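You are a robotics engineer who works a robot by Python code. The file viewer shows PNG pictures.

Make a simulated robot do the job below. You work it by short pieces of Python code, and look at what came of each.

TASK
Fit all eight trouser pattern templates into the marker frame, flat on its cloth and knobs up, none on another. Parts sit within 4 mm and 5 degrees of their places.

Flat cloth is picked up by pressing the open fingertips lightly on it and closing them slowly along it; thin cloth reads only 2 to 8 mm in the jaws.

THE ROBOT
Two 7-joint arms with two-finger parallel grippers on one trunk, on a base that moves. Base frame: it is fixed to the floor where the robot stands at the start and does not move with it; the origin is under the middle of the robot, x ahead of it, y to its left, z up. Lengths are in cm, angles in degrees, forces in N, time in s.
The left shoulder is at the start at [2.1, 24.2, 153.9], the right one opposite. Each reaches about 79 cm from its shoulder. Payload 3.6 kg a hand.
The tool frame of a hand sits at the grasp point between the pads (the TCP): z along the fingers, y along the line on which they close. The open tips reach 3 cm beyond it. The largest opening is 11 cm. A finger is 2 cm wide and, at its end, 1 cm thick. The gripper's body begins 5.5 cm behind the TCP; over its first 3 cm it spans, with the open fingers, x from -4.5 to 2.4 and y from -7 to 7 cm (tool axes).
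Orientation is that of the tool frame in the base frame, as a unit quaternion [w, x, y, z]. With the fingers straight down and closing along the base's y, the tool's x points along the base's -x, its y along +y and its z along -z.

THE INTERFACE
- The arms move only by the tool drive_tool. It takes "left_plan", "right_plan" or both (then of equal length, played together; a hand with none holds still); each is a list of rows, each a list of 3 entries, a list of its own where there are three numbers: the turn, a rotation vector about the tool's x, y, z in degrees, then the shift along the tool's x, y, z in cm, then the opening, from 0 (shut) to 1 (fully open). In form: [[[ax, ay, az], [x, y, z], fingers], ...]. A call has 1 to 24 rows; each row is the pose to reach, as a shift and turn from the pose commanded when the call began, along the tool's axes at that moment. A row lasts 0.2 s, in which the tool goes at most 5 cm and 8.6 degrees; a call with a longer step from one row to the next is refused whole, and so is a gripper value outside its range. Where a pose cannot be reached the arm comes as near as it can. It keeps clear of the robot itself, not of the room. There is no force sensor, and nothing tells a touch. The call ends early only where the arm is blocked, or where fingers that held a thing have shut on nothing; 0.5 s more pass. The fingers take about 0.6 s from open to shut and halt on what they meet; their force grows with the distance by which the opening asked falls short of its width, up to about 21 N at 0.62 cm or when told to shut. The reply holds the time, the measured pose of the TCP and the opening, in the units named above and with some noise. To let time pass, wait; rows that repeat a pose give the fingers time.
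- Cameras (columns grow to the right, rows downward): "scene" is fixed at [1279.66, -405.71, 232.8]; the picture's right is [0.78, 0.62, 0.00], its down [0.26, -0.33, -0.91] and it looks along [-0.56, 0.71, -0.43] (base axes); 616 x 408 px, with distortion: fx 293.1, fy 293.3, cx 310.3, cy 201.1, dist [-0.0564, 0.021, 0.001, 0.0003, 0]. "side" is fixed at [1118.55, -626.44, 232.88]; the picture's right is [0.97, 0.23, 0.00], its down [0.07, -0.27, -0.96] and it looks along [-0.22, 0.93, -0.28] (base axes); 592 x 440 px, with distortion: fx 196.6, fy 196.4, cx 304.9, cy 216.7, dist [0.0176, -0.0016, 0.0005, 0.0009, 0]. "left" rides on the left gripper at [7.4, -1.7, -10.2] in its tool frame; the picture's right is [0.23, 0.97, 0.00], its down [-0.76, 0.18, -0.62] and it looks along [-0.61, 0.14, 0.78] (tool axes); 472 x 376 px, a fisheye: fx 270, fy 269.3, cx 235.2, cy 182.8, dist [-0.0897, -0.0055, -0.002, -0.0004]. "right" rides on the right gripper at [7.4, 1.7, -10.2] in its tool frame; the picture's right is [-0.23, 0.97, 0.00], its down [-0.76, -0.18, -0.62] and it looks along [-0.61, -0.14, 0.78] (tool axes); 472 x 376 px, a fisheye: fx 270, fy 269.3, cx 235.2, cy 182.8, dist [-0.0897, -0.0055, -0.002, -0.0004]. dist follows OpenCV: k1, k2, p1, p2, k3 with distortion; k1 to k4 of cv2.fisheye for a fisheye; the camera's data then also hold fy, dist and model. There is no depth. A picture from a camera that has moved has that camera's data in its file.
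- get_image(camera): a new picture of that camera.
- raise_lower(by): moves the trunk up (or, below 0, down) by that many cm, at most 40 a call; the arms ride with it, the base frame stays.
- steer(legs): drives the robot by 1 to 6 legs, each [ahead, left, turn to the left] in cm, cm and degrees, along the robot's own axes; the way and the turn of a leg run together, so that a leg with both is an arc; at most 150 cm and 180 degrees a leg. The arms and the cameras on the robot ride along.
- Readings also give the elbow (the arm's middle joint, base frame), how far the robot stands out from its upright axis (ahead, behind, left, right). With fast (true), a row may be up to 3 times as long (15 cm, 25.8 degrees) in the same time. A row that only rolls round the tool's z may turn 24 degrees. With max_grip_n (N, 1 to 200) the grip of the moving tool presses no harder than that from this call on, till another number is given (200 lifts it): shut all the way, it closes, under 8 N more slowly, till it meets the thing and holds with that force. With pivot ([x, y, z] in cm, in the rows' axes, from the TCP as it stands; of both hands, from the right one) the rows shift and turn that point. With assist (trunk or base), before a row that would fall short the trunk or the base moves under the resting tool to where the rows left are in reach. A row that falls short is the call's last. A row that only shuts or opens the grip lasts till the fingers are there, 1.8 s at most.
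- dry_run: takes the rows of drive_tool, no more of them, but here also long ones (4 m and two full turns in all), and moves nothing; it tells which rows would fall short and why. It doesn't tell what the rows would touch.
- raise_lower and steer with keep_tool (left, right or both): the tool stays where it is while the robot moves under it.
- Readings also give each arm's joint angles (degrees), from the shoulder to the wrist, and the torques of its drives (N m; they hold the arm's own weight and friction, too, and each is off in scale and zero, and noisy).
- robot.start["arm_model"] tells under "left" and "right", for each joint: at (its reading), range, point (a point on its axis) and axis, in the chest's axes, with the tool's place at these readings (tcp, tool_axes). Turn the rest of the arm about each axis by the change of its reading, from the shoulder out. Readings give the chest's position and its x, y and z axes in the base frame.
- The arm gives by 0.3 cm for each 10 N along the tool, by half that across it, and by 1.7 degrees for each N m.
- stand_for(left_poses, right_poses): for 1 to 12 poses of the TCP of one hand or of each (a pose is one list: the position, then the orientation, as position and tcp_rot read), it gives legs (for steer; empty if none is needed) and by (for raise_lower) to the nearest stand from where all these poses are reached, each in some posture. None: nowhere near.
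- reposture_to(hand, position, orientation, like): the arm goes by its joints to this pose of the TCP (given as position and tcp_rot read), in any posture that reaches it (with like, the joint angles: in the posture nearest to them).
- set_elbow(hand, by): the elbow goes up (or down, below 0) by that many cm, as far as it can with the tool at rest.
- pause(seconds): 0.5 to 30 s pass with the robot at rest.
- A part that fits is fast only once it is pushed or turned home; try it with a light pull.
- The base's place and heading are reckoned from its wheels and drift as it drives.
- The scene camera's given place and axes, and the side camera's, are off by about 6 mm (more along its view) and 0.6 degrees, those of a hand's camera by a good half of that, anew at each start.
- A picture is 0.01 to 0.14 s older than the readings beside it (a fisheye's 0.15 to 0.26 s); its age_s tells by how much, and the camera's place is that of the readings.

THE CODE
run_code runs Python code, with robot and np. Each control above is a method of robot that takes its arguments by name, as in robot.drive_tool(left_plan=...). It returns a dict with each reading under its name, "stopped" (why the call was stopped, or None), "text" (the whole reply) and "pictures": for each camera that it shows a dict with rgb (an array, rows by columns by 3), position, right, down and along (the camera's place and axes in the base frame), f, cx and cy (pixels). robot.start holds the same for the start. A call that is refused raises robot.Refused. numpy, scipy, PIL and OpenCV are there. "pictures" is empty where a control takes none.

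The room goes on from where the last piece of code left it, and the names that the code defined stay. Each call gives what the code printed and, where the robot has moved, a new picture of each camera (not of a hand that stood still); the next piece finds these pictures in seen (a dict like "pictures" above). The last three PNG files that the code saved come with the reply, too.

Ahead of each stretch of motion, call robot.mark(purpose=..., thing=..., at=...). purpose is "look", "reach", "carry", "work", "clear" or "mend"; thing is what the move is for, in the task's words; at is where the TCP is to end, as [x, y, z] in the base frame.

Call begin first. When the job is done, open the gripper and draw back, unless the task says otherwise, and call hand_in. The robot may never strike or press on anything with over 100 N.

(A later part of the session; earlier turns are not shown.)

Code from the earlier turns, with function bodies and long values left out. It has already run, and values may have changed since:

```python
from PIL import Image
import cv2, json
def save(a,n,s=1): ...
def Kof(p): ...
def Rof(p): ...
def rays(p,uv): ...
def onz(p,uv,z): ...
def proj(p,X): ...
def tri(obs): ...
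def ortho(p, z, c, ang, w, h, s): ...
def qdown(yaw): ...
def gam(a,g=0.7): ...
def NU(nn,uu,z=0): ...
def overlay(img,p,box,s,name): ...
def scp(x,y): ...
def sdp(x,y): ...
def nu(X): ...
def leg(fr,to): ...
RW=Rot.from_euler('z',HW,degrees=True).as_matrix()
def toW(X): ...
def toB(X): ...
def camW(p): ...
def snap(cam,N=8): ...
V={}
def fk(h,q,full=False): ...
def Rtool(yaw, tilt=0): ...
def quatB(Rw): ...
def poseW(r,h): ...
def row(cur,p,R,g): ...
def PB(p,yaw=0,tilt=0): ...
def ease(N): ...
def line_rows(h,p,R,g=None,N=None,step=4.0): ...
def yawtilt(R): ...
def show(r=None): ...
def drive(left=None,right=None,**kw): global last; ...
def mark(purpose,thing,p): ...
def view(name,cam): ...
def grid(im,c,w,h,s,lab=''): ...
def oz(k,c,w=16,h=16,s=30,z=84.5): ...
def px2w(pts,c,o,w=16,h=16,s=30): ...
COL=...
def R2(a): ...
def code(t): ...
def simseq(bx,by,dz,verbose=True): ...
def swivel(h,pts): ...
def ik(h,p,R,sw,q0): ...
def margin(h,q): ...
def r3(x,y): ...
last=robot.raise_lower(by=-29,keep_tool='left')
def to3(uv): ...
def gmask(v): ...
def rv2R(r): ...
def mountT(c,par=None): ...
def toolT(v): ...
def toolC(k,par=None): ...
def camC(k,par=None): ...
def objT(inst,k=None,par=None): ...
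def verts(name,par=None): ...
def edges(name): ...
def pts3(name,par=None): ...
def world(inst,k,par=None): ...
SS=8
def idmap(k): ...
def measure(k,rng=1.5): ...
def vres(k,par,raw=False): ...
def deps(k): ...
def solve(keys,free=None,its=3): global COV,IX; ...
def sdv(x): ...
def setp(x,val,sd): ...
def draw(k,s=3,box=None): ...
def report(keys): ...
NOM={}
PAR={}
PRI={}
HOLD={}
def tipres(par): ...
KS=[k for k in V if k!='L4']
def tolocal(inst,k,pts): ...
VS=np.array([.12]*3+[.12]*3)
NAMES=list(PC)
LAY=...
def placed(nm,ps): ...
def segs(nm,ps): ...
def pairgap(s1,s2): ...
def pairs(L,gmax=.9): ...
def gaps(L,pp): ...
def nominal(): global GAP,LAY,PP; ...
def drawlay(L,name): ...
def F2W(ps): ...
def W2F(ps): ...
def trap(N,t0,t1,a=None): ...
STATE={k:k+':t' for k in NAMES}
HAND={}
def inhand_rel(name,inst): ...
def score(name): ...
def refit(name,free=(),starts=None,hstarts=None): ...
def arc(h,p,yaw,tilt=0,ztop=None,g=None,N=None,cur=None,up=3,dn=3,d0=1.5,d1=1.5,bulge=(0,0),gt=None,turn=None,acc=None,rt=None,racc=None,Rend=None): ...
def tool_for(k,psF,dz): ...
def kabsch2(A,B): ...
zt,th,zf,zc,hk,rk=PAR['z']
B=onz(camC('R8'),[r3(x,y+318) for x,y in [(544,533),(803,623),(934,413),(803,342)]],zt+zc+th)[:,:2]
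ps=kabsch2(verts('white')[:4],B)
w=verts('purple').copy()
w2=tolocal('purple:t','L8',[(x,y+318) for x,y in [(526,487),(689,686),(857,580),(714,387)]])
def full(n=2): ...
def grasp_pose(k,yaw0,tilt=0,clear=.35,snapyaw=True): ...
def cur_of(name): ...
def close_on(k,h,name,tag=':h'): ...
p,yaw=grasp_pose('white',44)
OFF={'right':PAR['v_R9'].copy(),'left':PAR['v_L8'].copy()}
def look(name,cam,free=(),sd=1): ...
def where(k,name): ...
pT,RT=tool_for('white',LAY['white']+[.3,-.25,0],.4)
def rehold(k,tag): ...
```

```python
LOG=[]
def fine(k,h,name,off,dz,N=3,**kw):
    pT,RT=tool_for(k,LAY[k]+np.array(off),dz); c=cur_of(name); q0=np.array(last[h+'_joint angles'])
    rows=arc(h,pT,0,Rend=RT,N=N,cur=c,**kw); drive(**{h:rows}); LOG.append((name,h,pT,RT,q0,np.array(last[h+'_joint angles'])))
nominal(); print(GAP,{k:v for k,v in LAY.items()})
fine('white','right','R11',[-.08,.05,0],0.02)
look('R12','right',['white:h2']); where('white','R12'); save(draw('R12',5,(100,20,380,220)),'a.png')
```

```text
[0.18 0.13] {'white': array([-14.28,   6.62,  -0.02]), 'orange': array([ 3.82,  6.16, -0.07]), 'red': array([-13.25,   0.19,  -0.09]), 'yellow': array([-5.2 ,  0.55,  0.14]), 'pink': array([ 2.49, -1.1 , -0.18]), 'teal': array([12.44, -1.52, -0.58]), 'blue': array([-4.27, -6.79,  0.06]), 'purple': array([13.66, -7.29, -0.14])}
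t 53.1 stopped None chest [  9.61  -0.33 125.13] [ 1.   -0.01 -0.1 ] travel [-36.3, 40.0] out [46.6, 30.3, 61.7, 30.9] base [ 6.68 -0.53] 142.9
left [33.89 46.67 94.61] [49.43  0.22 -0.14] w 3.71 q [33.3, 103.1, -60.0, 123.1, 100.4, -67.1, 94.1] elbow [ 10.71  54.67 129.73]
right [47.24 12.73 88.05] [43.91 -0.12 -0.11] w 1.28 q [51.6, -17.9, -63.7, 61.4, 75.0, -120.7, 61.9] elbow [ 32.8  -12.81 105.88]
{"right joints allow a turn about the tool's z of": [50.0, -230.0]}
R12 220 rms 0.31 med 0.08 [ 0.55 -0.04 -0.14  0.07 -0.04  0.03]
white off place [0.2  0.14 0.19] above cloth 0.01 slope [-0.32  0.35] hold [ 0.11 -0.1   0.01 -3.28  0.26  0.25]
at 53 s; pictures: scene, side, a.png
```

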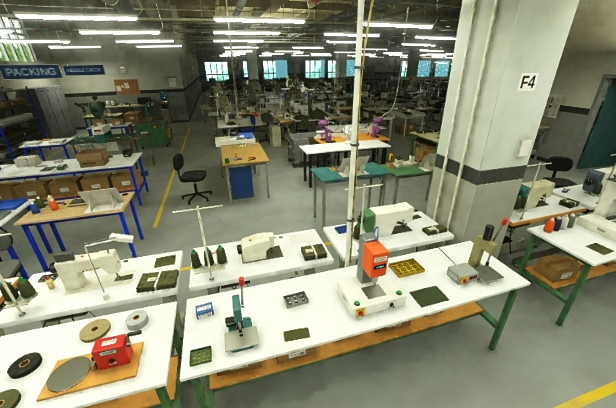

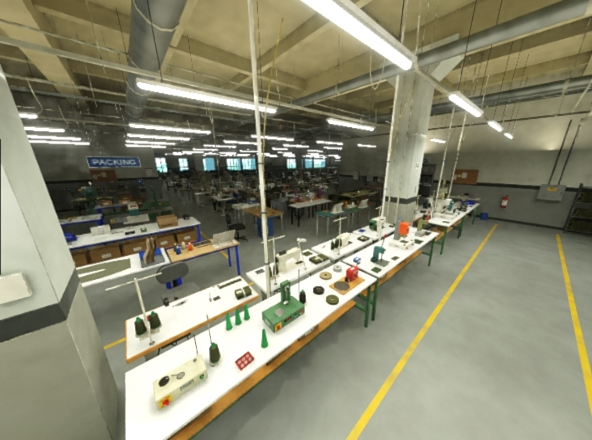

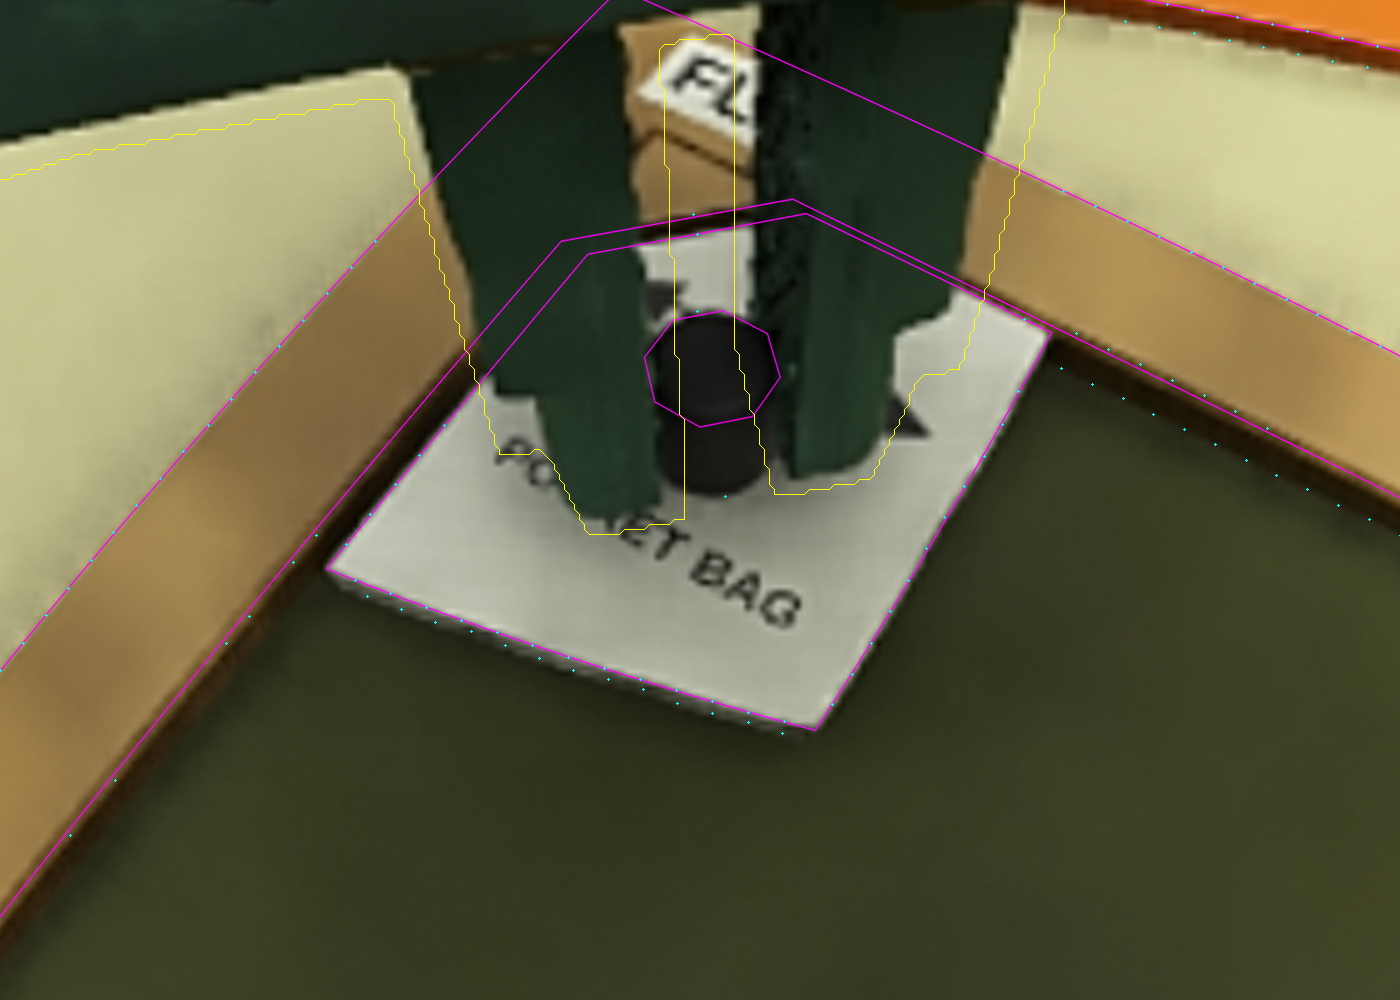

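```python
for k in('R8','R9','R10','R11','R12'):
    r=V[k]['r']; A=(np.array(r['chest axes'])@RW).T; pos,Rt=fk('right',r['right_joint angles'])
    print(k,r['right_joint torques'],'fk',toW(r['chest position'])+A@pos,'cam',V[k]['T0'][1],'read',V[k]['tcp'][0],'vis',toolC(k)[1],np.array(yawtilt(toolC(k)[0])))
KS.remove('R10')
full(2); nominal(); print(GAP); where('white','R12')
for p,g in zip(PP,gaps(LAY,PP)): print(p,np.array(g))
save(ortho(camC('R12'),84.7,(46.5,11.5),-1.3,14,13,70),'a.png')
```

```text
R8 [12.78, -5.92, 2.9, 5.41, -0.05, -0.08, -0.02] fk [46.48 12.06 89.83] cam [46.43 12.04 89.94] read [46.45 12.12 89.9 ] vis [46.84 12.04 89.96] [44.04 -0.02 -0.37]
R9 [10.24, -5.18, 1.51, 4.54, 0.31, 0.04, 0.0] fk [46.7  11.14 88.15] cam [46.73 11.13 87.94] read [46.64 11.13 87.9 ] vis [47.17 11.07 87.87] [41.93 -0.18 -0.06]
R10 [10.62, -4.99, 1.71, 3.4, -0.1, -0.13, -0.03] fk [46.67 11.07 88.16] cam [46.64 11.07 87.99] read [46.6  11.12 87.93] vis [47.1  11.09 87.9 ] [41.98  0.08  0.12]
R11 [12.61, -6.12, 2.6, 5.76, -0.04, -0.12, 0.0] fk [47.07 12.45 88.26] cam [47.01 12.36 88.13] read [47.   12.34 88.06] vis [47.5  12.38 87.95] [43.89 -0.1  -0.13]
R12 [12.65, -6.3, 2.01, 4.26, -0.32, 0.05, -0.02] fk [47.17 12.77 88.26] cam [47.06 12.69 88.05] read [47.24 12.73 88.05] vis [47.61 12.65 87.91] [43.81 -0.07 -0.08]
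z [83.81  0.53  1.05  0.35  1.75  0.65]
frame [34.21 20.29  2.01  2.01  2.04]
p_frame [ 40.39  -1.4  -91.28]
m_left [-0.11  0.23  0.6   0.54  0.36  0.34]
m_right [-0.4  -0.27  0.01 -0.05 -0.07 -0.32]
tip [0.92 5.55 2.87]
[0.19 0.12]
white off place [0.19 0.14 0.18] above cloth 0.00 slope [-0.18  0.22] hold [ 0.12 -0.12  0.04 -3.26  0.11  0.12]
('white', 1, 'orange', 0) [5.68 0.17 0.19 0.15]
('white', 0, 'red', 6) [5.32 0.19 0.19 0.06]
('white', 2, 'frame', 2) [3.45 0.11 0.12 0.29]
('white', 3, 'frame', 1) [2.78 0.13 0.12 0.18]
('white', 4, 'frame', 0) [5.13 0.11 0.11 0.05]
('orange', 1, 'red', 5) [1.67 0.25 0.14 4.02]
('orange', 1, 'yellow', 0) [8.54 0.2  0.18 0.19]
('orange', 1, 'pink', 3) [1.94 0.15 0.27 3.51]
('orange', 2, 'pink', 2) [7.69 0.2  0.18 0.16]
('orange', 3, 'teal', 2) [2.3  0.4  0.04 9.02]
('orange', 4, 'teal', 1) [1.95 0.08 0.27 5.46]
('orange', 5, 'teal', 0) [5.41 0.23 0.18 0.52]
('orange', 6, 'frame', 3) [7.51 0.08 0.12 0.28]
('orange', 7, 'frame', 2) [28.37  0.14  0.16  0.03]
('red', 4, 'yellow', 1) [5.13 0.17 0.17 0.01]
('red', 1, 'blue', 4) [4.8  0.18 0.22 0.52]
('red', 2, 'blue', 3) [1.73 0.23 0.16 2.27]
('red', 3, 'blue', 2) [1.84 0.16 0.08 2.61]
('red', 0, 'frame', 0) [6.29 0.08 0.09 0.1 ]
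('yellow', 3, 'pink', 4) [6.98 0.17 0.18 0.03]
('yellow', 2, 'blue', 1) [7.57 0.22 0.17 0.35]
('pink', 1, 'teal', 2) [4.26 0.18 0.15 0.43]
('pink', 0, 'blue', 0) [7.59 0.21 0.21 0.05]
('teal', 3, 'blue', 0) [4.1  0.19 0.21 0.36]
('teal', 4, 'purple', 1) [6.9  0.17 0.2  0.19]
('teal', 5, 'frame', 3) [6.26 0.13 0.11 0.17]
('blue', 7, 'purple', 2) [5.   0.19 0.16 0.31]
('blue', 5, 'frame', 0) [6.22 0.11 0.14 0.26]
('blue', 6, 'frame', 4) [26.92  0.16  0.15  0.01]
('purple', 0, 'frame', 3) [5.87 0.11 0.11 0.03]
('purple', 3, 'frame', 4) [6.85 0.11 0.12 0.1 ]
at 53 s; pictures: a.png
```

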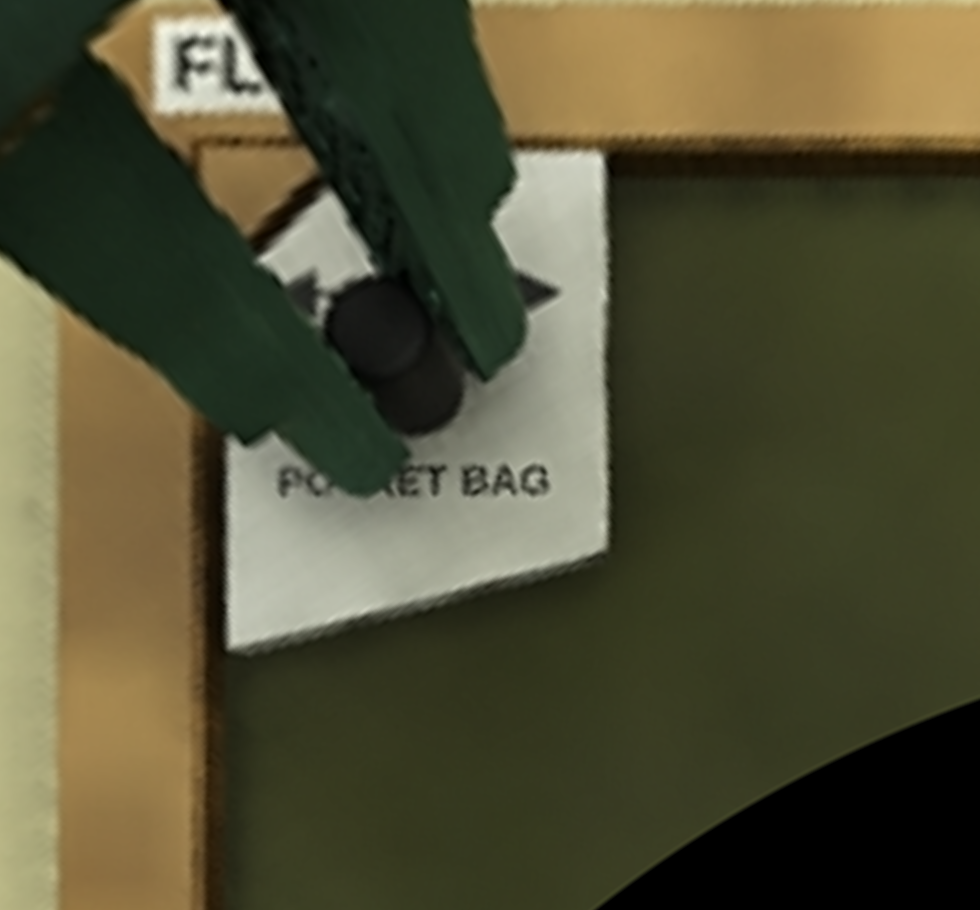

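```python
fine('white','right','R12',[-.15,.07,0],0.03)
look('R13','right',['white:h2']); where('white','R13'); print(last['right_joint torques']); save(ortho(camC('R13'),84.7,(46.5,11.5),-1.3,14,13,70),'a.png')
```

```text
t 53.8 stopped None chest [  9.52  -0.51 124.88] [ 1.   -0.01 -0.1 ] travel [-36.3, 40.0] out [46.6, 30.3, 61.6, 31.0] base [ 6.67 -0.53] 142.9
left [33.85 46.65 94.63] [49.43  0.22 -0.14] w 3.71 q [33.3, 103.1, -60.0, 123.1, 100.5, -67.1, 94.1] elbow [ 10.99  54.72 129.54]
right [47.18 12.91 88.1 ] [43.8  -0.24 -0.1 ] w 1.28 q [51.9, -18.5, -63.7, 60.2, 74.8, -120.2, 61.4] elbow [ 33.12 -12.37 105.97]
{"right joints allow a turn about the tool's z of": [50.0, -230.0]}
R13 214 rms 0.25 med 0.07 [ 0.39 -0.1  -0.17  0.1   0.   -0.09]
white off place [ 0.03  0.15 -0.17] above cloth 0.01 slope [0.03 0.09] hold [ 0.12 -0.12 -0.13 -3.26  0.07 -0.07]
[13.94, -6.18, 2.91, 4.49, -0.63, 0.17, -0.16]
at 54 s; pictures: scene, side, a.png
```

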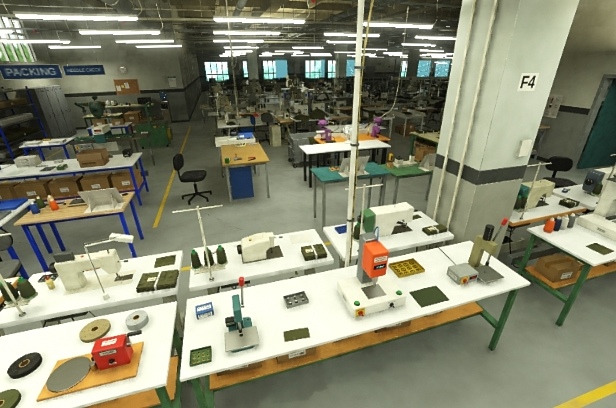

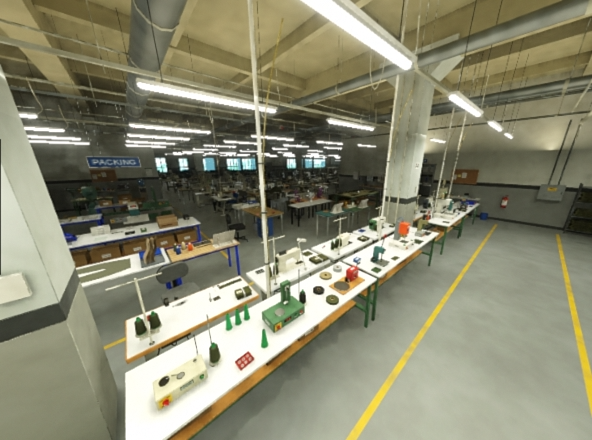

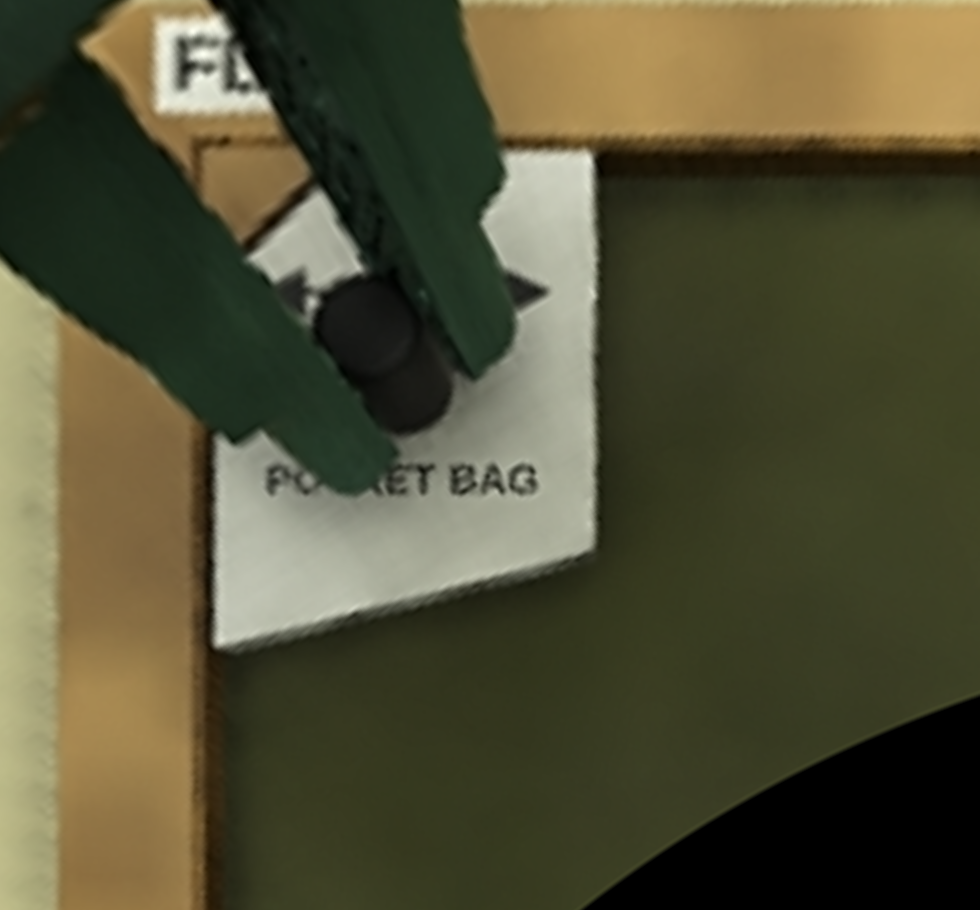

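```python
for k in NAMES:
    m=cv2.moments(verts(k).astype(np.float32)); print(k,'centroid',round(m['m10']/m['m00'],2),round(m['m01']/m['m00'],2))
def preview(h,k,yaw,tilt=0,dz=1.0,others=()):
    w=F2W(LAY[k]); R=Rtool(yaw,tilt); zt,th,zf,zc,hk,rk=PAR['z']; p=np.array([w[0],w[1],zt+zc+th+dz])-R[:,2]*3.2
    v=dict(V['R13']); v.pop('T0',None); v['cam']=h; v['position']=p+R@NOM[h][1]; v['right'],v['down'],v['along']=(R@NOM[h][0]).T
    v['inst']=[x+':fv' for x in (k,*others)]; V['vv']=v; PAR['v_vv']=np.zeros(6)
    for x in (k,*others): PAR['p_'+x+':fv']=F2W(LAY[x])
    M,ID,_,_=idmap('vv'); M=M[::SS,::SS]; im=np.full((376,472,3),220,np.uint8); im[M==1]=(60,70,40); im[M==10]=(190,150,90)
    for i in v['inst']: im[M==ID[i]]=COL[i.split(':')[0]]
    im[(M>9)&((M-10)%4>0)]=20; im[gmask(v)>0]=(0,50,30); del V['vv']; return im[:260][::-1,::-1]
save(np.vstack([np.hstack([preview('right','orange',y,0,1,['white']) for y in(-1,15,30)]),np.hstack([preview('right','blue',y,0,1,['white','orange']) for y in(179,195,210)])]),'a.png')
cur=poseW(last,'right')
def tryseq(h,seq):
    cur=poseW(last,h); o=np.r_[OFF[h][:2],0]
    return robot.dry_run(**{h+'_plan':[row(cur,np.array(p)-o,Rtool(y,t),.2) for p,y,t in seq]})['text'][:330]
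def jobseq(k,y0,t,turn=None,z=91.5):
    p,_=grasp_pose(k,y0,t,snapyaw=False); w=F2W(LAY[k]); dy=(w[2]-PAR['p_'+k+':t'][2]+180)%360-180
    if turn is not None: dy+=360*round((turn-dy)/360)
    q=np.array([w[0],w[1],84.7])-Rtool(y0+dy,t)[:,2]*3.2
    return [((*p[:2],z),y0,t),(p,y0,t),((*p[:2],z),y0,t),((*((p+q)/2)[:2],z),y0+dy/2,t),((*q[:2],z),y0+dy,t),(q,y0+dy,t),((*q[:2],z),y0+dy,t)]
for y0 in (25,40,55):
    for t in (0,8):
        print(y0,t,tryseq('right',[((47.6,12.8,91),44,0)]+jobseq('orange',y0,t)+jobseq('blue',15,0)))
```

```text
teal centroid -0.03 0.01
yellow centroid -0.01 -0.01
purple centroid -0.0 0.01
pink centroid 0.02 -0.0
red centroid -0.01 0.01
white centroid 0.02 0.02
orange centroid -0.01 -0.03
blue centroid -0.01 0.03
25 0 right hand would fall short: row 2, 3 (row 2: joint 2 at its end (1 is at the shoulder); short by 0.4 cm and 0.0 degrees; another posture of the arm reaches the last pose; with assist the robot looks for a place from which the rows are in reach)
25 8 every row is in reach
40 0 right hand would fall short: row 2, 3 (row 2: joint 2 at its end (1 is at the shoulder); short by 0.4 cm and 0.0 degrees; another posture of the arm reaches the last pose; with assist the robot looks for a place from which the rows are in reach)
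40 8 every row is in reach
55 0 right hand would fall short: row 2, 3 (row 2: joint 2 at its end (1 is at the shoulder); short by 0.4 cm and 0.0 degrees; another posture of the arm reaches the last pose; with assist the robot looks for a place from which the rows are in reach)
55 8 every row is in reach
at 54 s; pictures: scene, side, a.png
```

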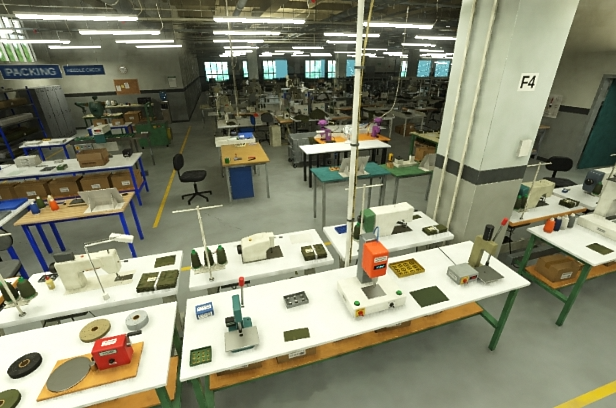

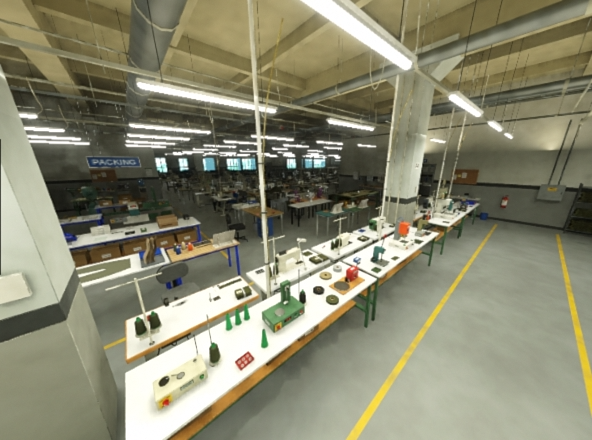

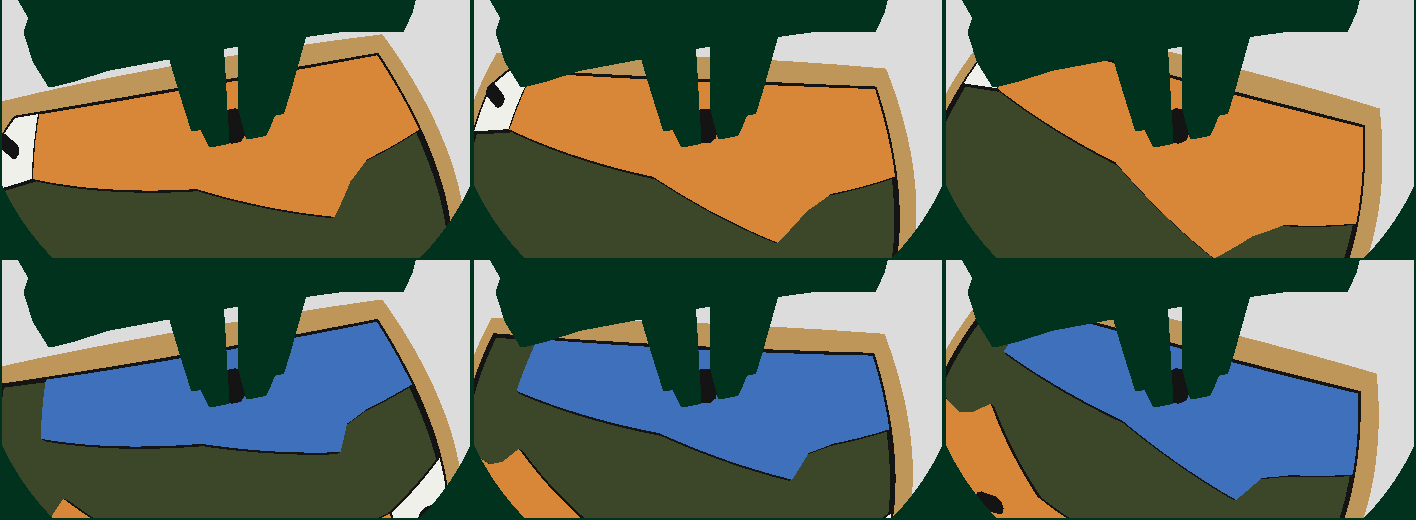

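```python
def release(k,h,name,g=.28):
    R,p=objT(STATE[k],name); mark('clear',LABEL[k],cur_of(name)[0]+[0,0,3.5])
    drive(**{h:[[[0,0,0],[0,0,0],g]]})
    STATE[k]=k+':f'; setp('p_'+k+':f',[p[0],p[1],np.degrees(np.arctan2(R[1,0],R[0,0]))],np.array([.3,.3,3]))
LABEL={'white':'white template (pocket bag)','orange':'orange template (back leg)','blue':'blue template (front leg)','purple':'purple template (pocket flap)','red':'red template (seat patch)','pink':'pink template (gusset)','yellow':'yellow template (knee patch)','teal':'teal template'}
def placed_report():
    for k,i in STATE.items():
        if ':f' in i: print('  ',k,W2F(PAR['p_'+i])-LAY[k])
release('white','right','R13')
look('R14','right',['white:f']); placed_report(); print(inhand_rel('R14','white:f'))
p,yaw=grasp_pose('orange',25,9,clear=.35)
Rr=arc('right',p,yaw,9,ztop=91.6,g=.33,N=13,cur=cur_of('R14'),d0=2,d1=3,up=3,dn=4)
t=robot.dry_run(right_plan=Rr)['text']; print(t)
if t.startswith('every'):
    mark('reach',LABEL['orange'],p); drive(right=Rr)
    look('R15','right'); print(inhand_rel('R15','orange:t'),cur_of('R15')[0]-p); save(draw('R15'),'a.png')
```

```text
t 54.3 stopped None chest [  9.56  -0.44 125.  ] [ 1.   -0.01 -0.1 ] travel [-36.3, 40.0] out [46.8, 30.3, 61.7, 30.9] base [ 6.68 -0.53] 142.9
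left [33.88 46.69 94.6 ] [49.43  0.22 -0.14] w 3.71 q [33.3, 103.1, -60.0, 123.1, 100.5, -67.1, 94.1] elbow [ 11.19  54.75 129.65]
right [47.31 12.95 87.99] [44.02  0.01  0.11] w 3.05 q [52.0, -18.4, -63.6, 60.1, 74.6, -119.6, 60.5] elbow [ 33.5  -12.14 105.78]
{"right joints allow a turn about the tool's z of": [50.0, -230.0]}
R14 228 rms 0.30 med 0.09 [ 0.46  0.05 -0.13  0.02  0.11  0.05]
   white [-0.09  0.14 -0.05]
(array([0.31, 0.1 , 3.24]), np.float64(-0.46272569829886834))
every row is in reach
t 57.2 stopped None chest [  9.6   -0.43 125.  ] [ 1.   -0.01 -0.1 ] travel [-36.3, 40.0] out [61.3, 30.3, 61.7, 30.3] base [ 6.68 -0.53] 142.9
left [33.92 46.69 94.59] [49.43  0.22 -0.14] w 3.71 q [33.3, 103.1, -60.0, 123.2, 100.5, -67.1, 94.1] elbow [ 11.19  54.75 129.65]
right [63.54  1.39 87.75] [25.03  9.25 -0.2 ] w 3.67 q [62.0, -9.6, -53.4, 42.3, 64.2, -95.9, 44.9] elbow [ 37.58 -17.22 109.53]
{"right joints allow a turn about the tool's z of": [130.0, -220.0]}
R15 182 rms 0.22 med 0.09 [ 0.45 -0.11  0.06 -0.04  0.17 -0.25]
(array([0.16, 0.09, 3.59]), np.float64(0.08211526235324129)) [-0.03 -0.1   0.23]
at 57 s; pictures: scene, right, side, a.png
```

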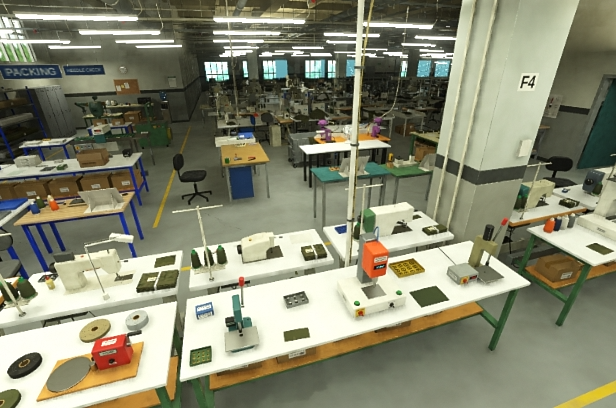

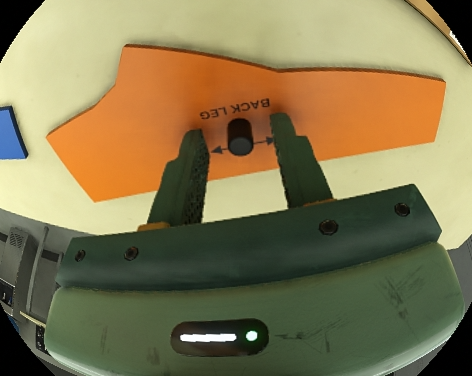

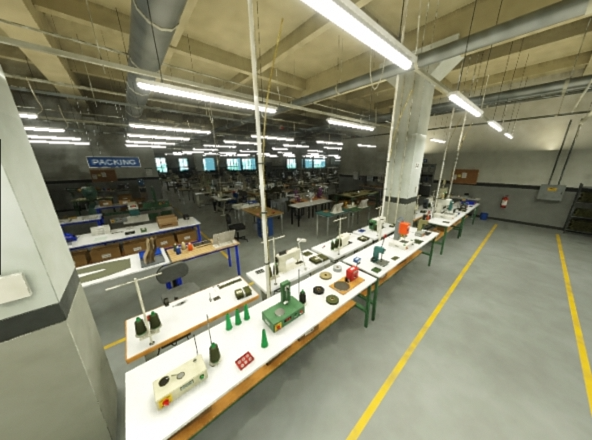

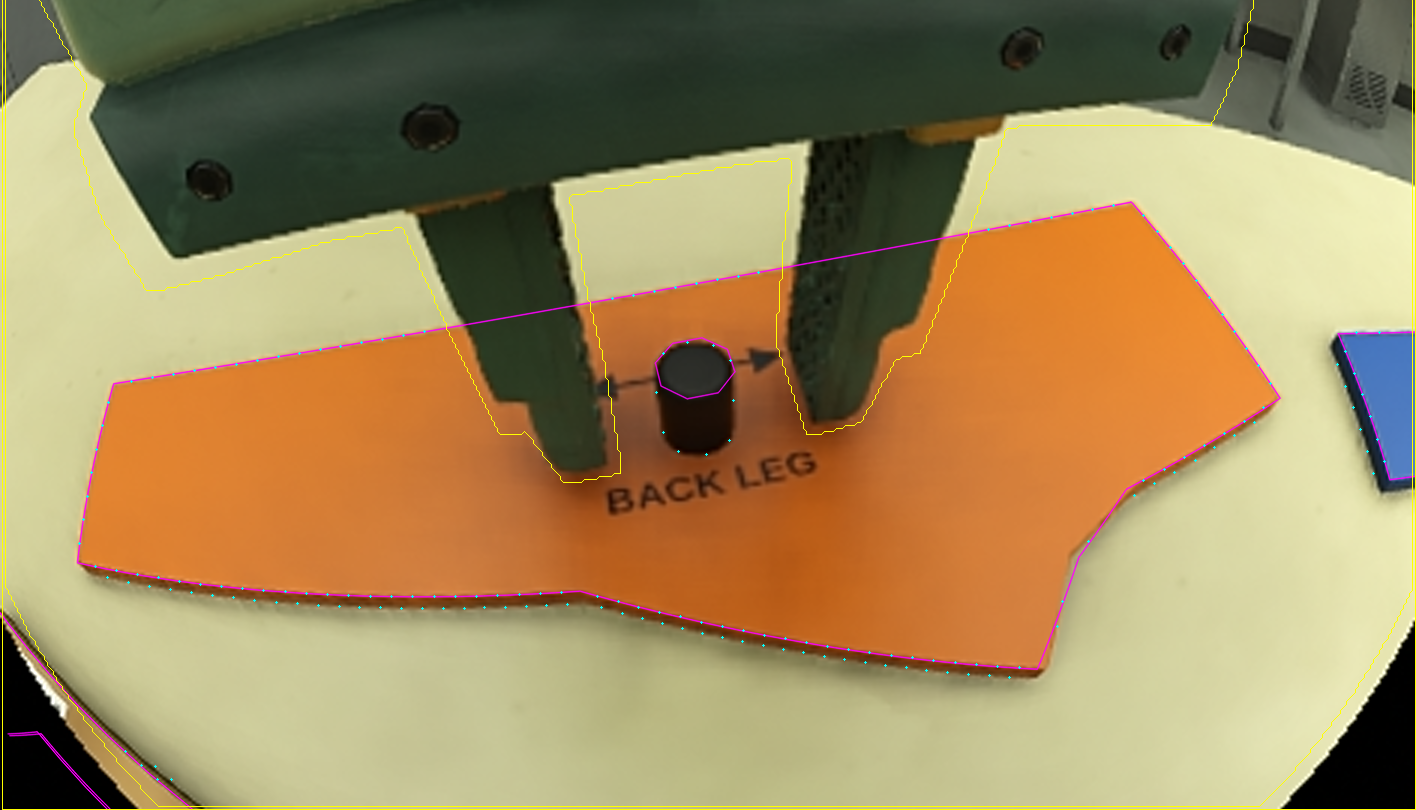

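```python
for k in('R11','R12'): KS.remove(k)
for k in NAMES: setp('s_'+k,PAR['s_'+k],.15)
for rng in(2.5,2.0): measure('R15',rng); solve(KS,its=2)
full(2)
def seat(k,h,name,clear=.28,g=None):
    c=cur_of(name); y,t,_=yawtilt(c[1]); p,_=grasp_pose(k,y,t,clear,snapyaw=False); print('seat',p-c[0])
    drive(**{h:arc(h,p,0,Rend=c[1],N=2,cur=c,g=g)})
seat('orange','right','R15',g=.25)
look('R16','right'); print(inhand_rel('R16','orange:t'))
close_on('orange','right','R16')
look('R17','right',['orange:h']); where('orange','R17'); KS.remove('R17')
save(draw('R17'),'a.png')
```

```text
z [83.79  0.53  1.03  0.38  1.75  0.65]
frame [34.17 20.28  2.05  1.95  1.93]
p_frame [ 40.41  -1.41 -91.28]
m_left [-0.11  0.24  0.63  0.55  0.31  0.36]
m_right [-0.41 -0.27  0.03 -0.06 -0.07 -0.28]
tip [0.92 5.54 2.87]
seat [ 0.01  0.12 -0.31]
t 57.8 stopped None chest [  9.53  -0.45 125.02] [ 1.   -0.01 -0.1 ] travel [-36.3, 40.0] out [61.3, 30.3, 61.7, 30.3] base [ 6.68 -0.53] 142.9
left [33.87 46.67 94.62] [49.43  0.22 -0.14] w 3.71 q [33.3, 103.1, -60.0, 123.1, 100.4, -67.1, 94.1] elbow [ 11.19  54.75 129.65]
right [63.59  1.37 87.79] [25.17  9.23 -0.1 ] w 2.77 q [62.2, -9.8, -53.4, 41.4, 64.1, -95.3, 44.3] elbow [ 37.69 -17.   109.65]
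{"right joints allow a turn about the tool's z of": [130.0, -220.0]}
R16 190 rms 0.12 med 0.06 [ 0.46 -0.16 -0.08 -0.17 -0.04 -0.14]
(array([0.1 , 0.08, 3.34]), np.float64(-0.006604818232588627))
t 58.4 stopped None chest [  9.54  -0.45 125.01] [ 1.   -0.01 -0.1 ] travel [-36.3, 40.0] out [61.3, 30.3, 61.7, 30.3] base [ 6.68 -0.53] 142.9
left [33.87 46.68 94.6 ] [49.43  0.22 -0.14] w 3.71 q [33.3, 103.1, -60.0, 123.1, 100.4, -67.1, 94.1] elbow [ 11.19  54.75 129.65]
right [63.62  1.42 87.81] [24.7   9.24 -0.06] w 1.3 q [62.2, -10.0, -53.4, 41.2, 64.0, -95.3, 44.7] elbow [ 37.51 -17.2  109.53]
{"right joints allow a turn about the tool's z of": [130.0, -220.0]}
R17 178 rms 0.09 med 0.06 [ 0.47 -0.16 -0.02 -0.   -0.03 -0.04]
orange off place [-7.31 17.72 26.3 ] above cloth -0.38 slope [-0.07 -0.07] hold [ 0.    0.44  0.34 -3.33 -0.04 -0.04]
at 58 s; pictures: scene, right, side, a.png
```

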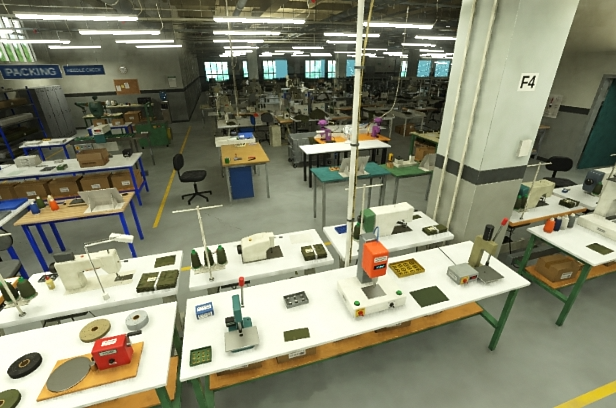

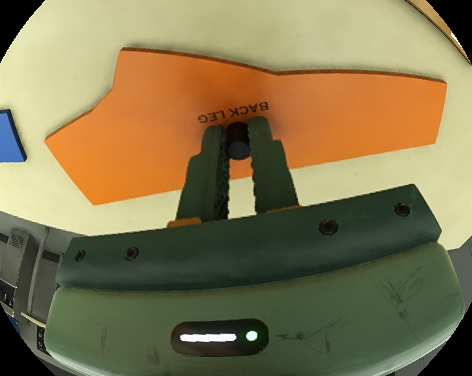

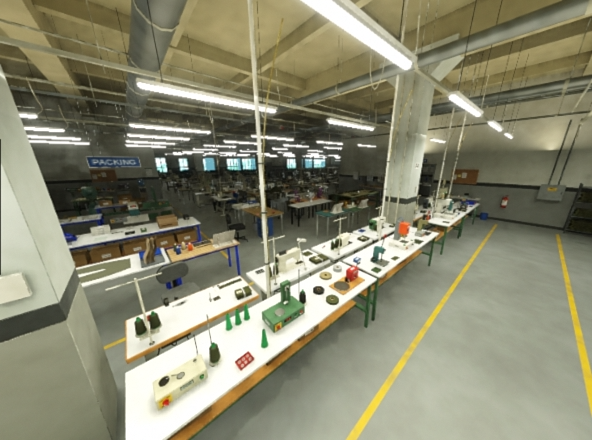

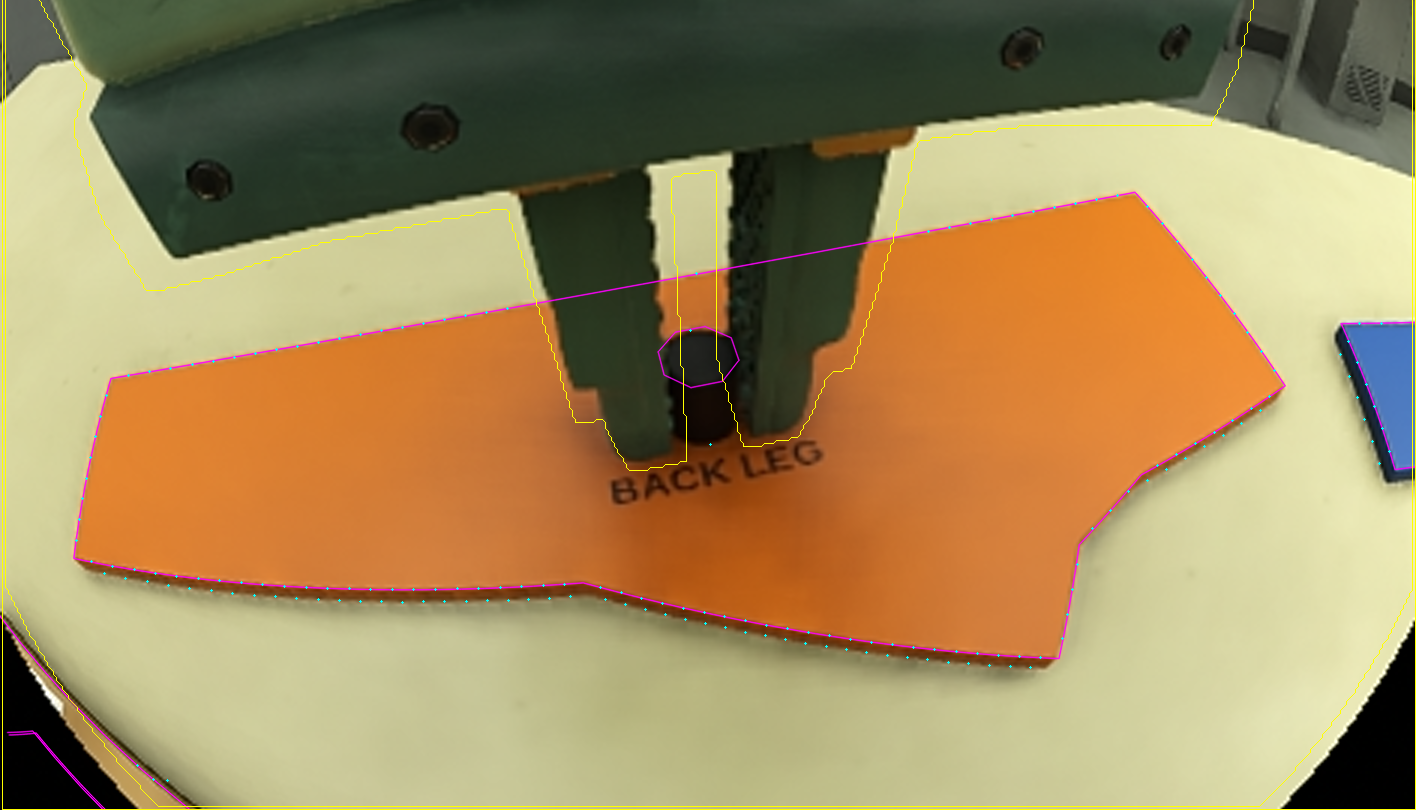

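```python
def edge_report(k):
    e=vres(k,PAR,True); j=0
    for i,o in V[k]['obs'].items():
        ee=e[j:j+len(o)]; j+=len(o)
        if i=='frame': print(k,{int(a):(int((o[:,0]==a).sum()),round(float(np.median(ee[o[:,0]==a])),2)) for a in np.unique(o[:,0])})
for k in KS: edge_report(k)
nominal(); print(GAP)
def carry(k,h,name,off,dz,ztop,N,other=None,go=True,**kw):
    pT,RT=tool_for(k,LAY[k]+np.array(off),dz); rows=arc(h,pT,0,Rend=RT,ztop=ztop,N=N,cur=cur_of(name),**kw); a={h:rows}
    if other: a['left' if h=='right' else 'right']=other+[other[-1]]*(N-len(other))
    t=robot.dry_run(**{x+'_plan':y for x,y in a.items()})['text']; print(t[:300])
    if not t.startswith('every') or not go: return False
    mark('carry',LABEL[k],tool_for(k,LAY[k],0)[0]); drive(**a); return True
def clearances(k,ps):
    L={x:W2F(PAR['p_'+i]) for x,i in STATE.items() if ':f' in i}; L[k]=np.array(ps)
    pp=[p for p in PP if k in(p[0],p[2]) and p[0] in L and (p[2] in L or p[2]=='frame')]
    print('  gaps:',[(p[2]+str(p[3]) if p[0]==k else p[0]+str(p[1]),round(float(g[1]),2),round(float(g[2]),2)) for p,g in zip(pp,gaps(L,pp))])
if carry('orange','right','R17',[0,-.7,0],1.3,91.2,11,bulge=(0,-1)):
    rehold('orange',':h2'); look('R18','right',['orange:h2']); clearances('orange',where('orange','R18')); save(draw('R18'),'a.png')
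```

```text
L0 {0: (5, 0.06), 1: (1, -0.19), 2: (25, -0.09), 3: (6, 0.47), 4: (32, 0.04), 5: (1, 1.11), 6: (9, 0.11), 7: (25, 0.01), 8: (8, 0.02)}
R0 {2: (4, -0.12), 3: (7, 0.06), 4: (3, 0.16), 5: (4, 0.79), 6: (7, 0.05), 7: (2, 0.05), 14: (2, 0.71), 15: (7, -0.01)}
L1 {0: (5, 0.28), 1: (2, -0.41), 2: (19, 0.18), 7: (20, 0.0), 8: (9, 0.15)}
R1 {0: (9, -0.17), 1: (1, -0.11), 2: (11, 0.09), 3: (16, 0.12), 4: (19, 0.16), 6: (18, 0.5), 7: (11, 0.03), 8: (11, -0.11)}
L2 {1: (1, -0.3), 2: (16, 0.04), 7: (11, -0.18), 8: (3, -0.02)}
R2 {0: (6, -0.08), 1: (1, -0.14), 2: (20, 0.17), 3: (12, 0.16), 6: (14, 0.51), 7: (17, 0.09), 8: (8, -0.13)}
R3 {0: (2, -0.16), 2: (9, 0.07), 3: (10, 0.16), 4: (8, -0.02), 5: (1, 0.55), 6: (13, 0.09), 7: (10, 0.03)}
R4 {3: (2, 0.06), 6: (9, 0.17), 7: (2, -0.02), 15: (9, -0.1)}
R8 {0: (17, -0.01), 2: (18, 0.08), 7: (29, 0.01), 8: (32, -0.01), 9: (6, 0.22), 11: (23, 0.06)}
R9 {0: (19, -0.36), 1: (3, 0.01), 2: (17, -0.17), 7: (23, -0.03), 8: (25, -0.06), 9: (13, 0.08), 10: (2, -0.24), 11: (27, -0.05)}
R13 {0: (13, -0.26), 2: (14, -0.12), 7: (27, -0.02), 8: (28, -0.08), 11: (25, 0.01)}
R14 {0: (16, -0.24), 1: (5, 0.32), 2: (20, -0.18), 7: (24, -0.04), 8: (25, -0.05), 11: (25, 0.04)}
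R15 {7: (3, 0.01), 16: (2, -0.37)}
R16 {7: (4, 0.02), 16: (3, -0.24)}
[0.22 0.08]
every row is in reach
t 60.9 stopped None chest [  9.6   -0.43 125.03] [ 1.   -0.01 -0.1 ] travel [-36.3, 40.0] out [42.4, 30.3, 61.7, 35.6] base [ 6.68 -0.53] 142.9
left [33.92 46.68 94.59] [49.43  0.22 -0.14] w 3.71 q [33.3, 103.1, -60.0, 123.1, 100.4, -67.1, 94.1] elbow [ 11.19  54.75 129.65]
right [44.9  -5.31 89.17] [-1.76  9.33 -0.26] w 1.31 q [37.0, 13.6, -57.0, 108.6, 80.1, -138.7, 117.3] elbow [ 28.88 -29.57  99.14]
{"right joints allow a turn about the tool's z of": [70.0, -290.0]}
R18 274 rms 0.16 med 0.07 [ 0.44 -0.09  0.11  0.06  0.04  0.44]
orange off place [-0.03 -0.83  0.59] above cloth 1.29 slope [-0.06 -0.02] hold [ 0.    0.45  0.45 -3.33  0.02 -0.11]
  gaps: [('white1', 0.24, 0.19), ('frame3', 0.06, 0.13), ('frame2', 0.8, 1.1)]
at 61 s; pictures: scene, right, side, a.png
```

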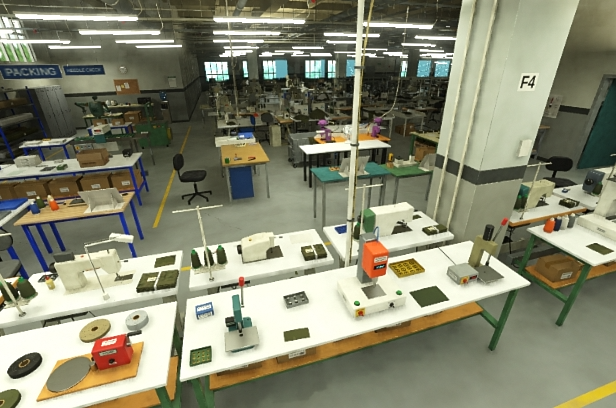

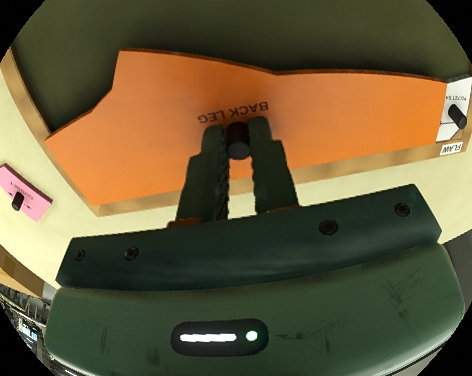

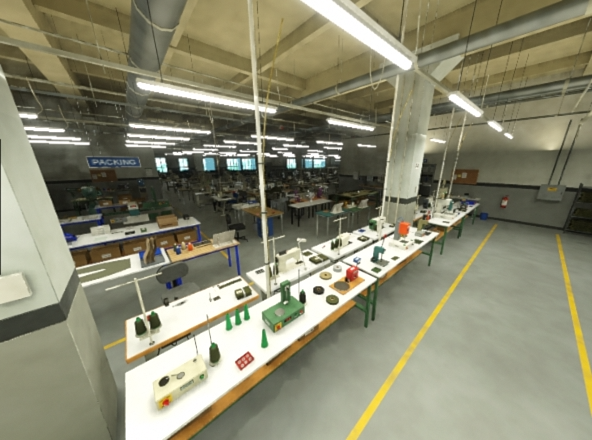

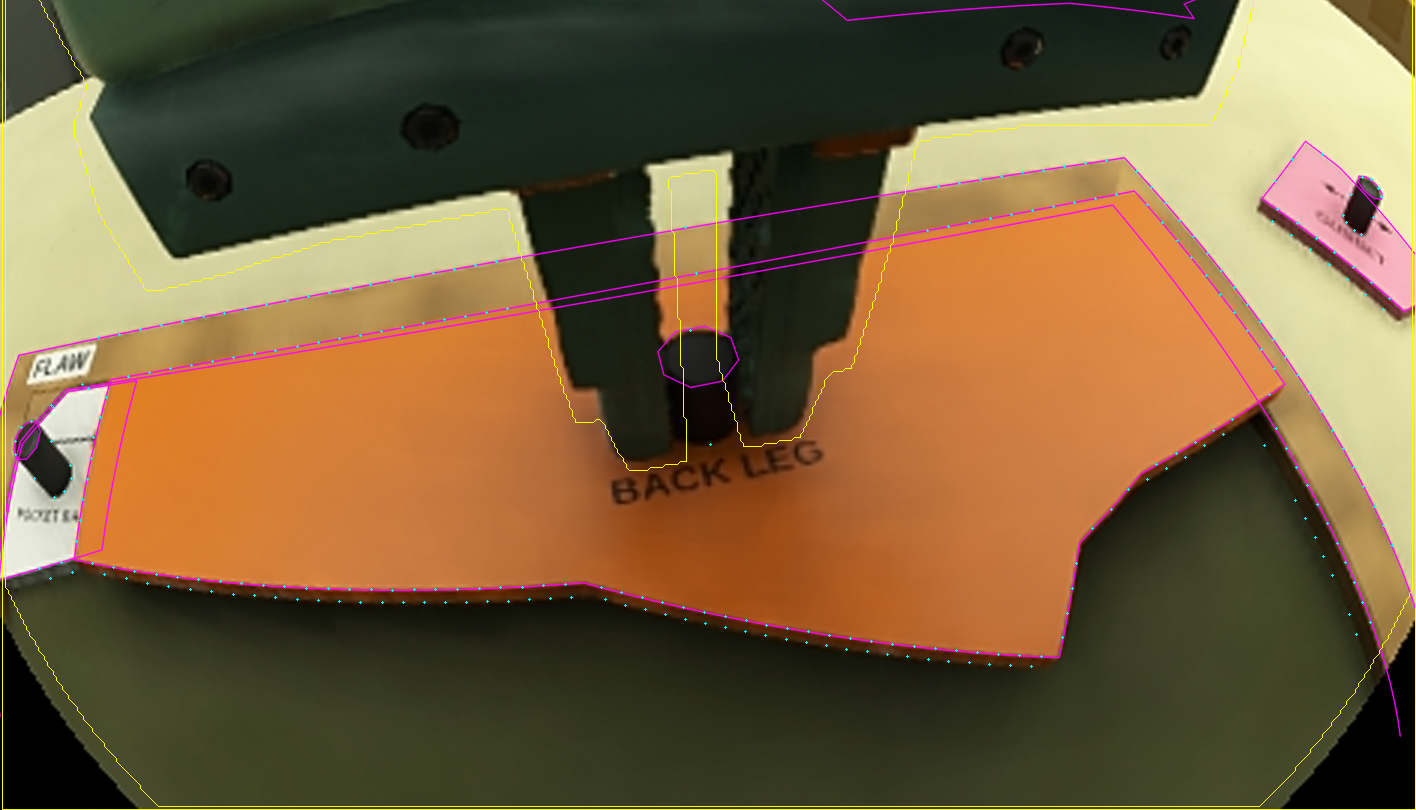

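```python
full(4); nominal(); print(GAP); placed_report()
clearances('white',W2F(PAR['p_white:f']))
clearances('orange',where('orange','R18'))
for k in('R8','R9','R14','R18'): edge_report(k)
for p,g in zip(PP,gaps(LAY,PP)): print(p,np.array(g))
a=gam(V['R14']['rgb'].astype(float),.7)
Image.fromarray(np.hstack([a[110:200,90:200][::-1,::-1],a[60:150,290:400][::-1,::-1]])).resize((1540,630),Image.NEAREST).save('a.png')
save(np.hstack([draw('R14',7,(90,110,200,200)),draw('R14',7,(290,60,400,150))]),'b.png')
save(np.hstack([draw('R18',7,(0,50,100,170)),draw('R18',7,(372,50,472,170))]),'c.png')
```

```text
z [83.78  0.54  1.03  0.39  1.75  0.65]
frame [34.16 20.28  2.06  1.94  1.92]
p_frame [ 40.41  -1.41 -91.29]
m_left [-0.1   0.23  0.62  0.53  0.3   0.35]
m_right [-0.4  -0.27  0.03 -0.05 -0.08 -0.28]
tip [0.92 5.54 2.88]
[0.23 0.07]
   white [-0.04  0.09 -0.21]
  gaps: [('frame2', -0.03, -0.03), ('frame1', 0.01, 0.03), ('frame0', 0.02, 0.0)]
orange off place [-0.03 -0.83  0.57] above cloth 1.28 slope [-0.05 -0.06] hold [-0.    0.43  0.44 -3.33 -0.01 -0.14]
  gaps: [('white1', 0.24, 0.18), ('frame3', 0.07, 0.12), ('frame2', 0.8, 1.09)]
R8 {0: (24, 0.1), 2: (21, 0.09), 7: (29, 0.02), 8: (32, 0.0), 9: (6, 0.24), 11: (23, 0.07)}
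R9 {0: (21, -0.25), 1: (3, 0.02), 2: (20, -0.1), 7: (23, -0.02), 8: (25, -0.07), 9: (13, 0.12), 10: (3, -0.31), 11: (27, -0.03)}
R14 {0: (16, -0.17), 1: (5, 0.3), 2: (23, -0.14), 7: (24, -0.03), 8: (25, -0.05), 11: (25, 0.05)}
R18 {1: (1, 0.13), 3: (11, -0.32), 6: (22, -0.04), 7: (30, -0.0), 12: (8, -0.19)}
('white', 1, 'orange', 0) [5.66 0.22 0.23 0.05]
('white', 0, 'red', 6) [5.3  0.24 0.24 0.03]
('white', 2, 'frame', 2) [3.44 0.05 0.07 0.35]
('white', 3, 'frame', 1) [2.73 0.1  0.13 0.64]
('white', 4, 'frame', 0) [5.12 0.05 0.05 0.05]
('orange', 1, 'red', 5) [1.61 0.29 0.18 4.05]
('orange', 1, 'yellow', 0) [8.54 0.24 0.21 0.19]
('orange', 1, 'pink', 3) [1.94 0.19 0.31 3.43]
('orange', 2, 'pink', 2) [7.86 0.23 0.22 0.08]
('orange', 3, 'teal', 2) [2.2  0.26 0.23 0.77]
('orange', 4, 'teal', 1) [2.07 0.29 0.21 2.27]
('orange', 5, 'teal', 0) [5.35 0.24 0.23 0.08]
('orange', 6, 'frame', 3) [7.49 0.07 0.04 0.17]
('orange', 7, 'frame', 2) [28.44  0.1   0.1   0.01]
('red', 4, 'yellow', 1) [5.1  0.19 0.21 0.16]
('red', 1, 'blue', 4) [4.79 0.23 0.27 0.54]
('red', 2, 'blue', 3) [1.74 0.28 0.21 2.28]
('red', 3, 'blue', 2) [1.8  0.19 0.13 2.07]
('red', 0, 'frame', 0) [6.28 0.02 0.03 0.13]
('yellow', 3, 'pink', 4) [6.98 0.21 0.2  0.08]
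('yellow', 2, 'blue', 1) [7.56 0.25 0.21 0.26]
('pink', 1, 'teal', 2) [4.26 0.21 0.17 0.48]
('pink', 0, 'blue', 0) [7.59 0.24 0.25 0.05]
('teal', 3, 'blue', 0) [4.08 0.22 0.26 0.54]
('teal', 4, 'purple', 1) [6.9  0.21 0.25 0.31]
('teal', 5, 'frame', 3) [6.26 0.06 0.06 0.01]
('blue', 7, 'purple', 2) [5.   0.22 0.18 0.4 ]
('blue', 5, 'frame', 0) [6.23 0.05 0.07 0.23]
('blue', 6, 'frame', 4) [26.97  0.12  0.1   0.03]
('purple', 0, 'frame', 3) [5.87 0.04 0.04 0.01]
('purple', 3, 'frame', 4) [6.86 0.06 0.08 0.18]
at 61 s; pictures: a.png, b.png, c.png
```

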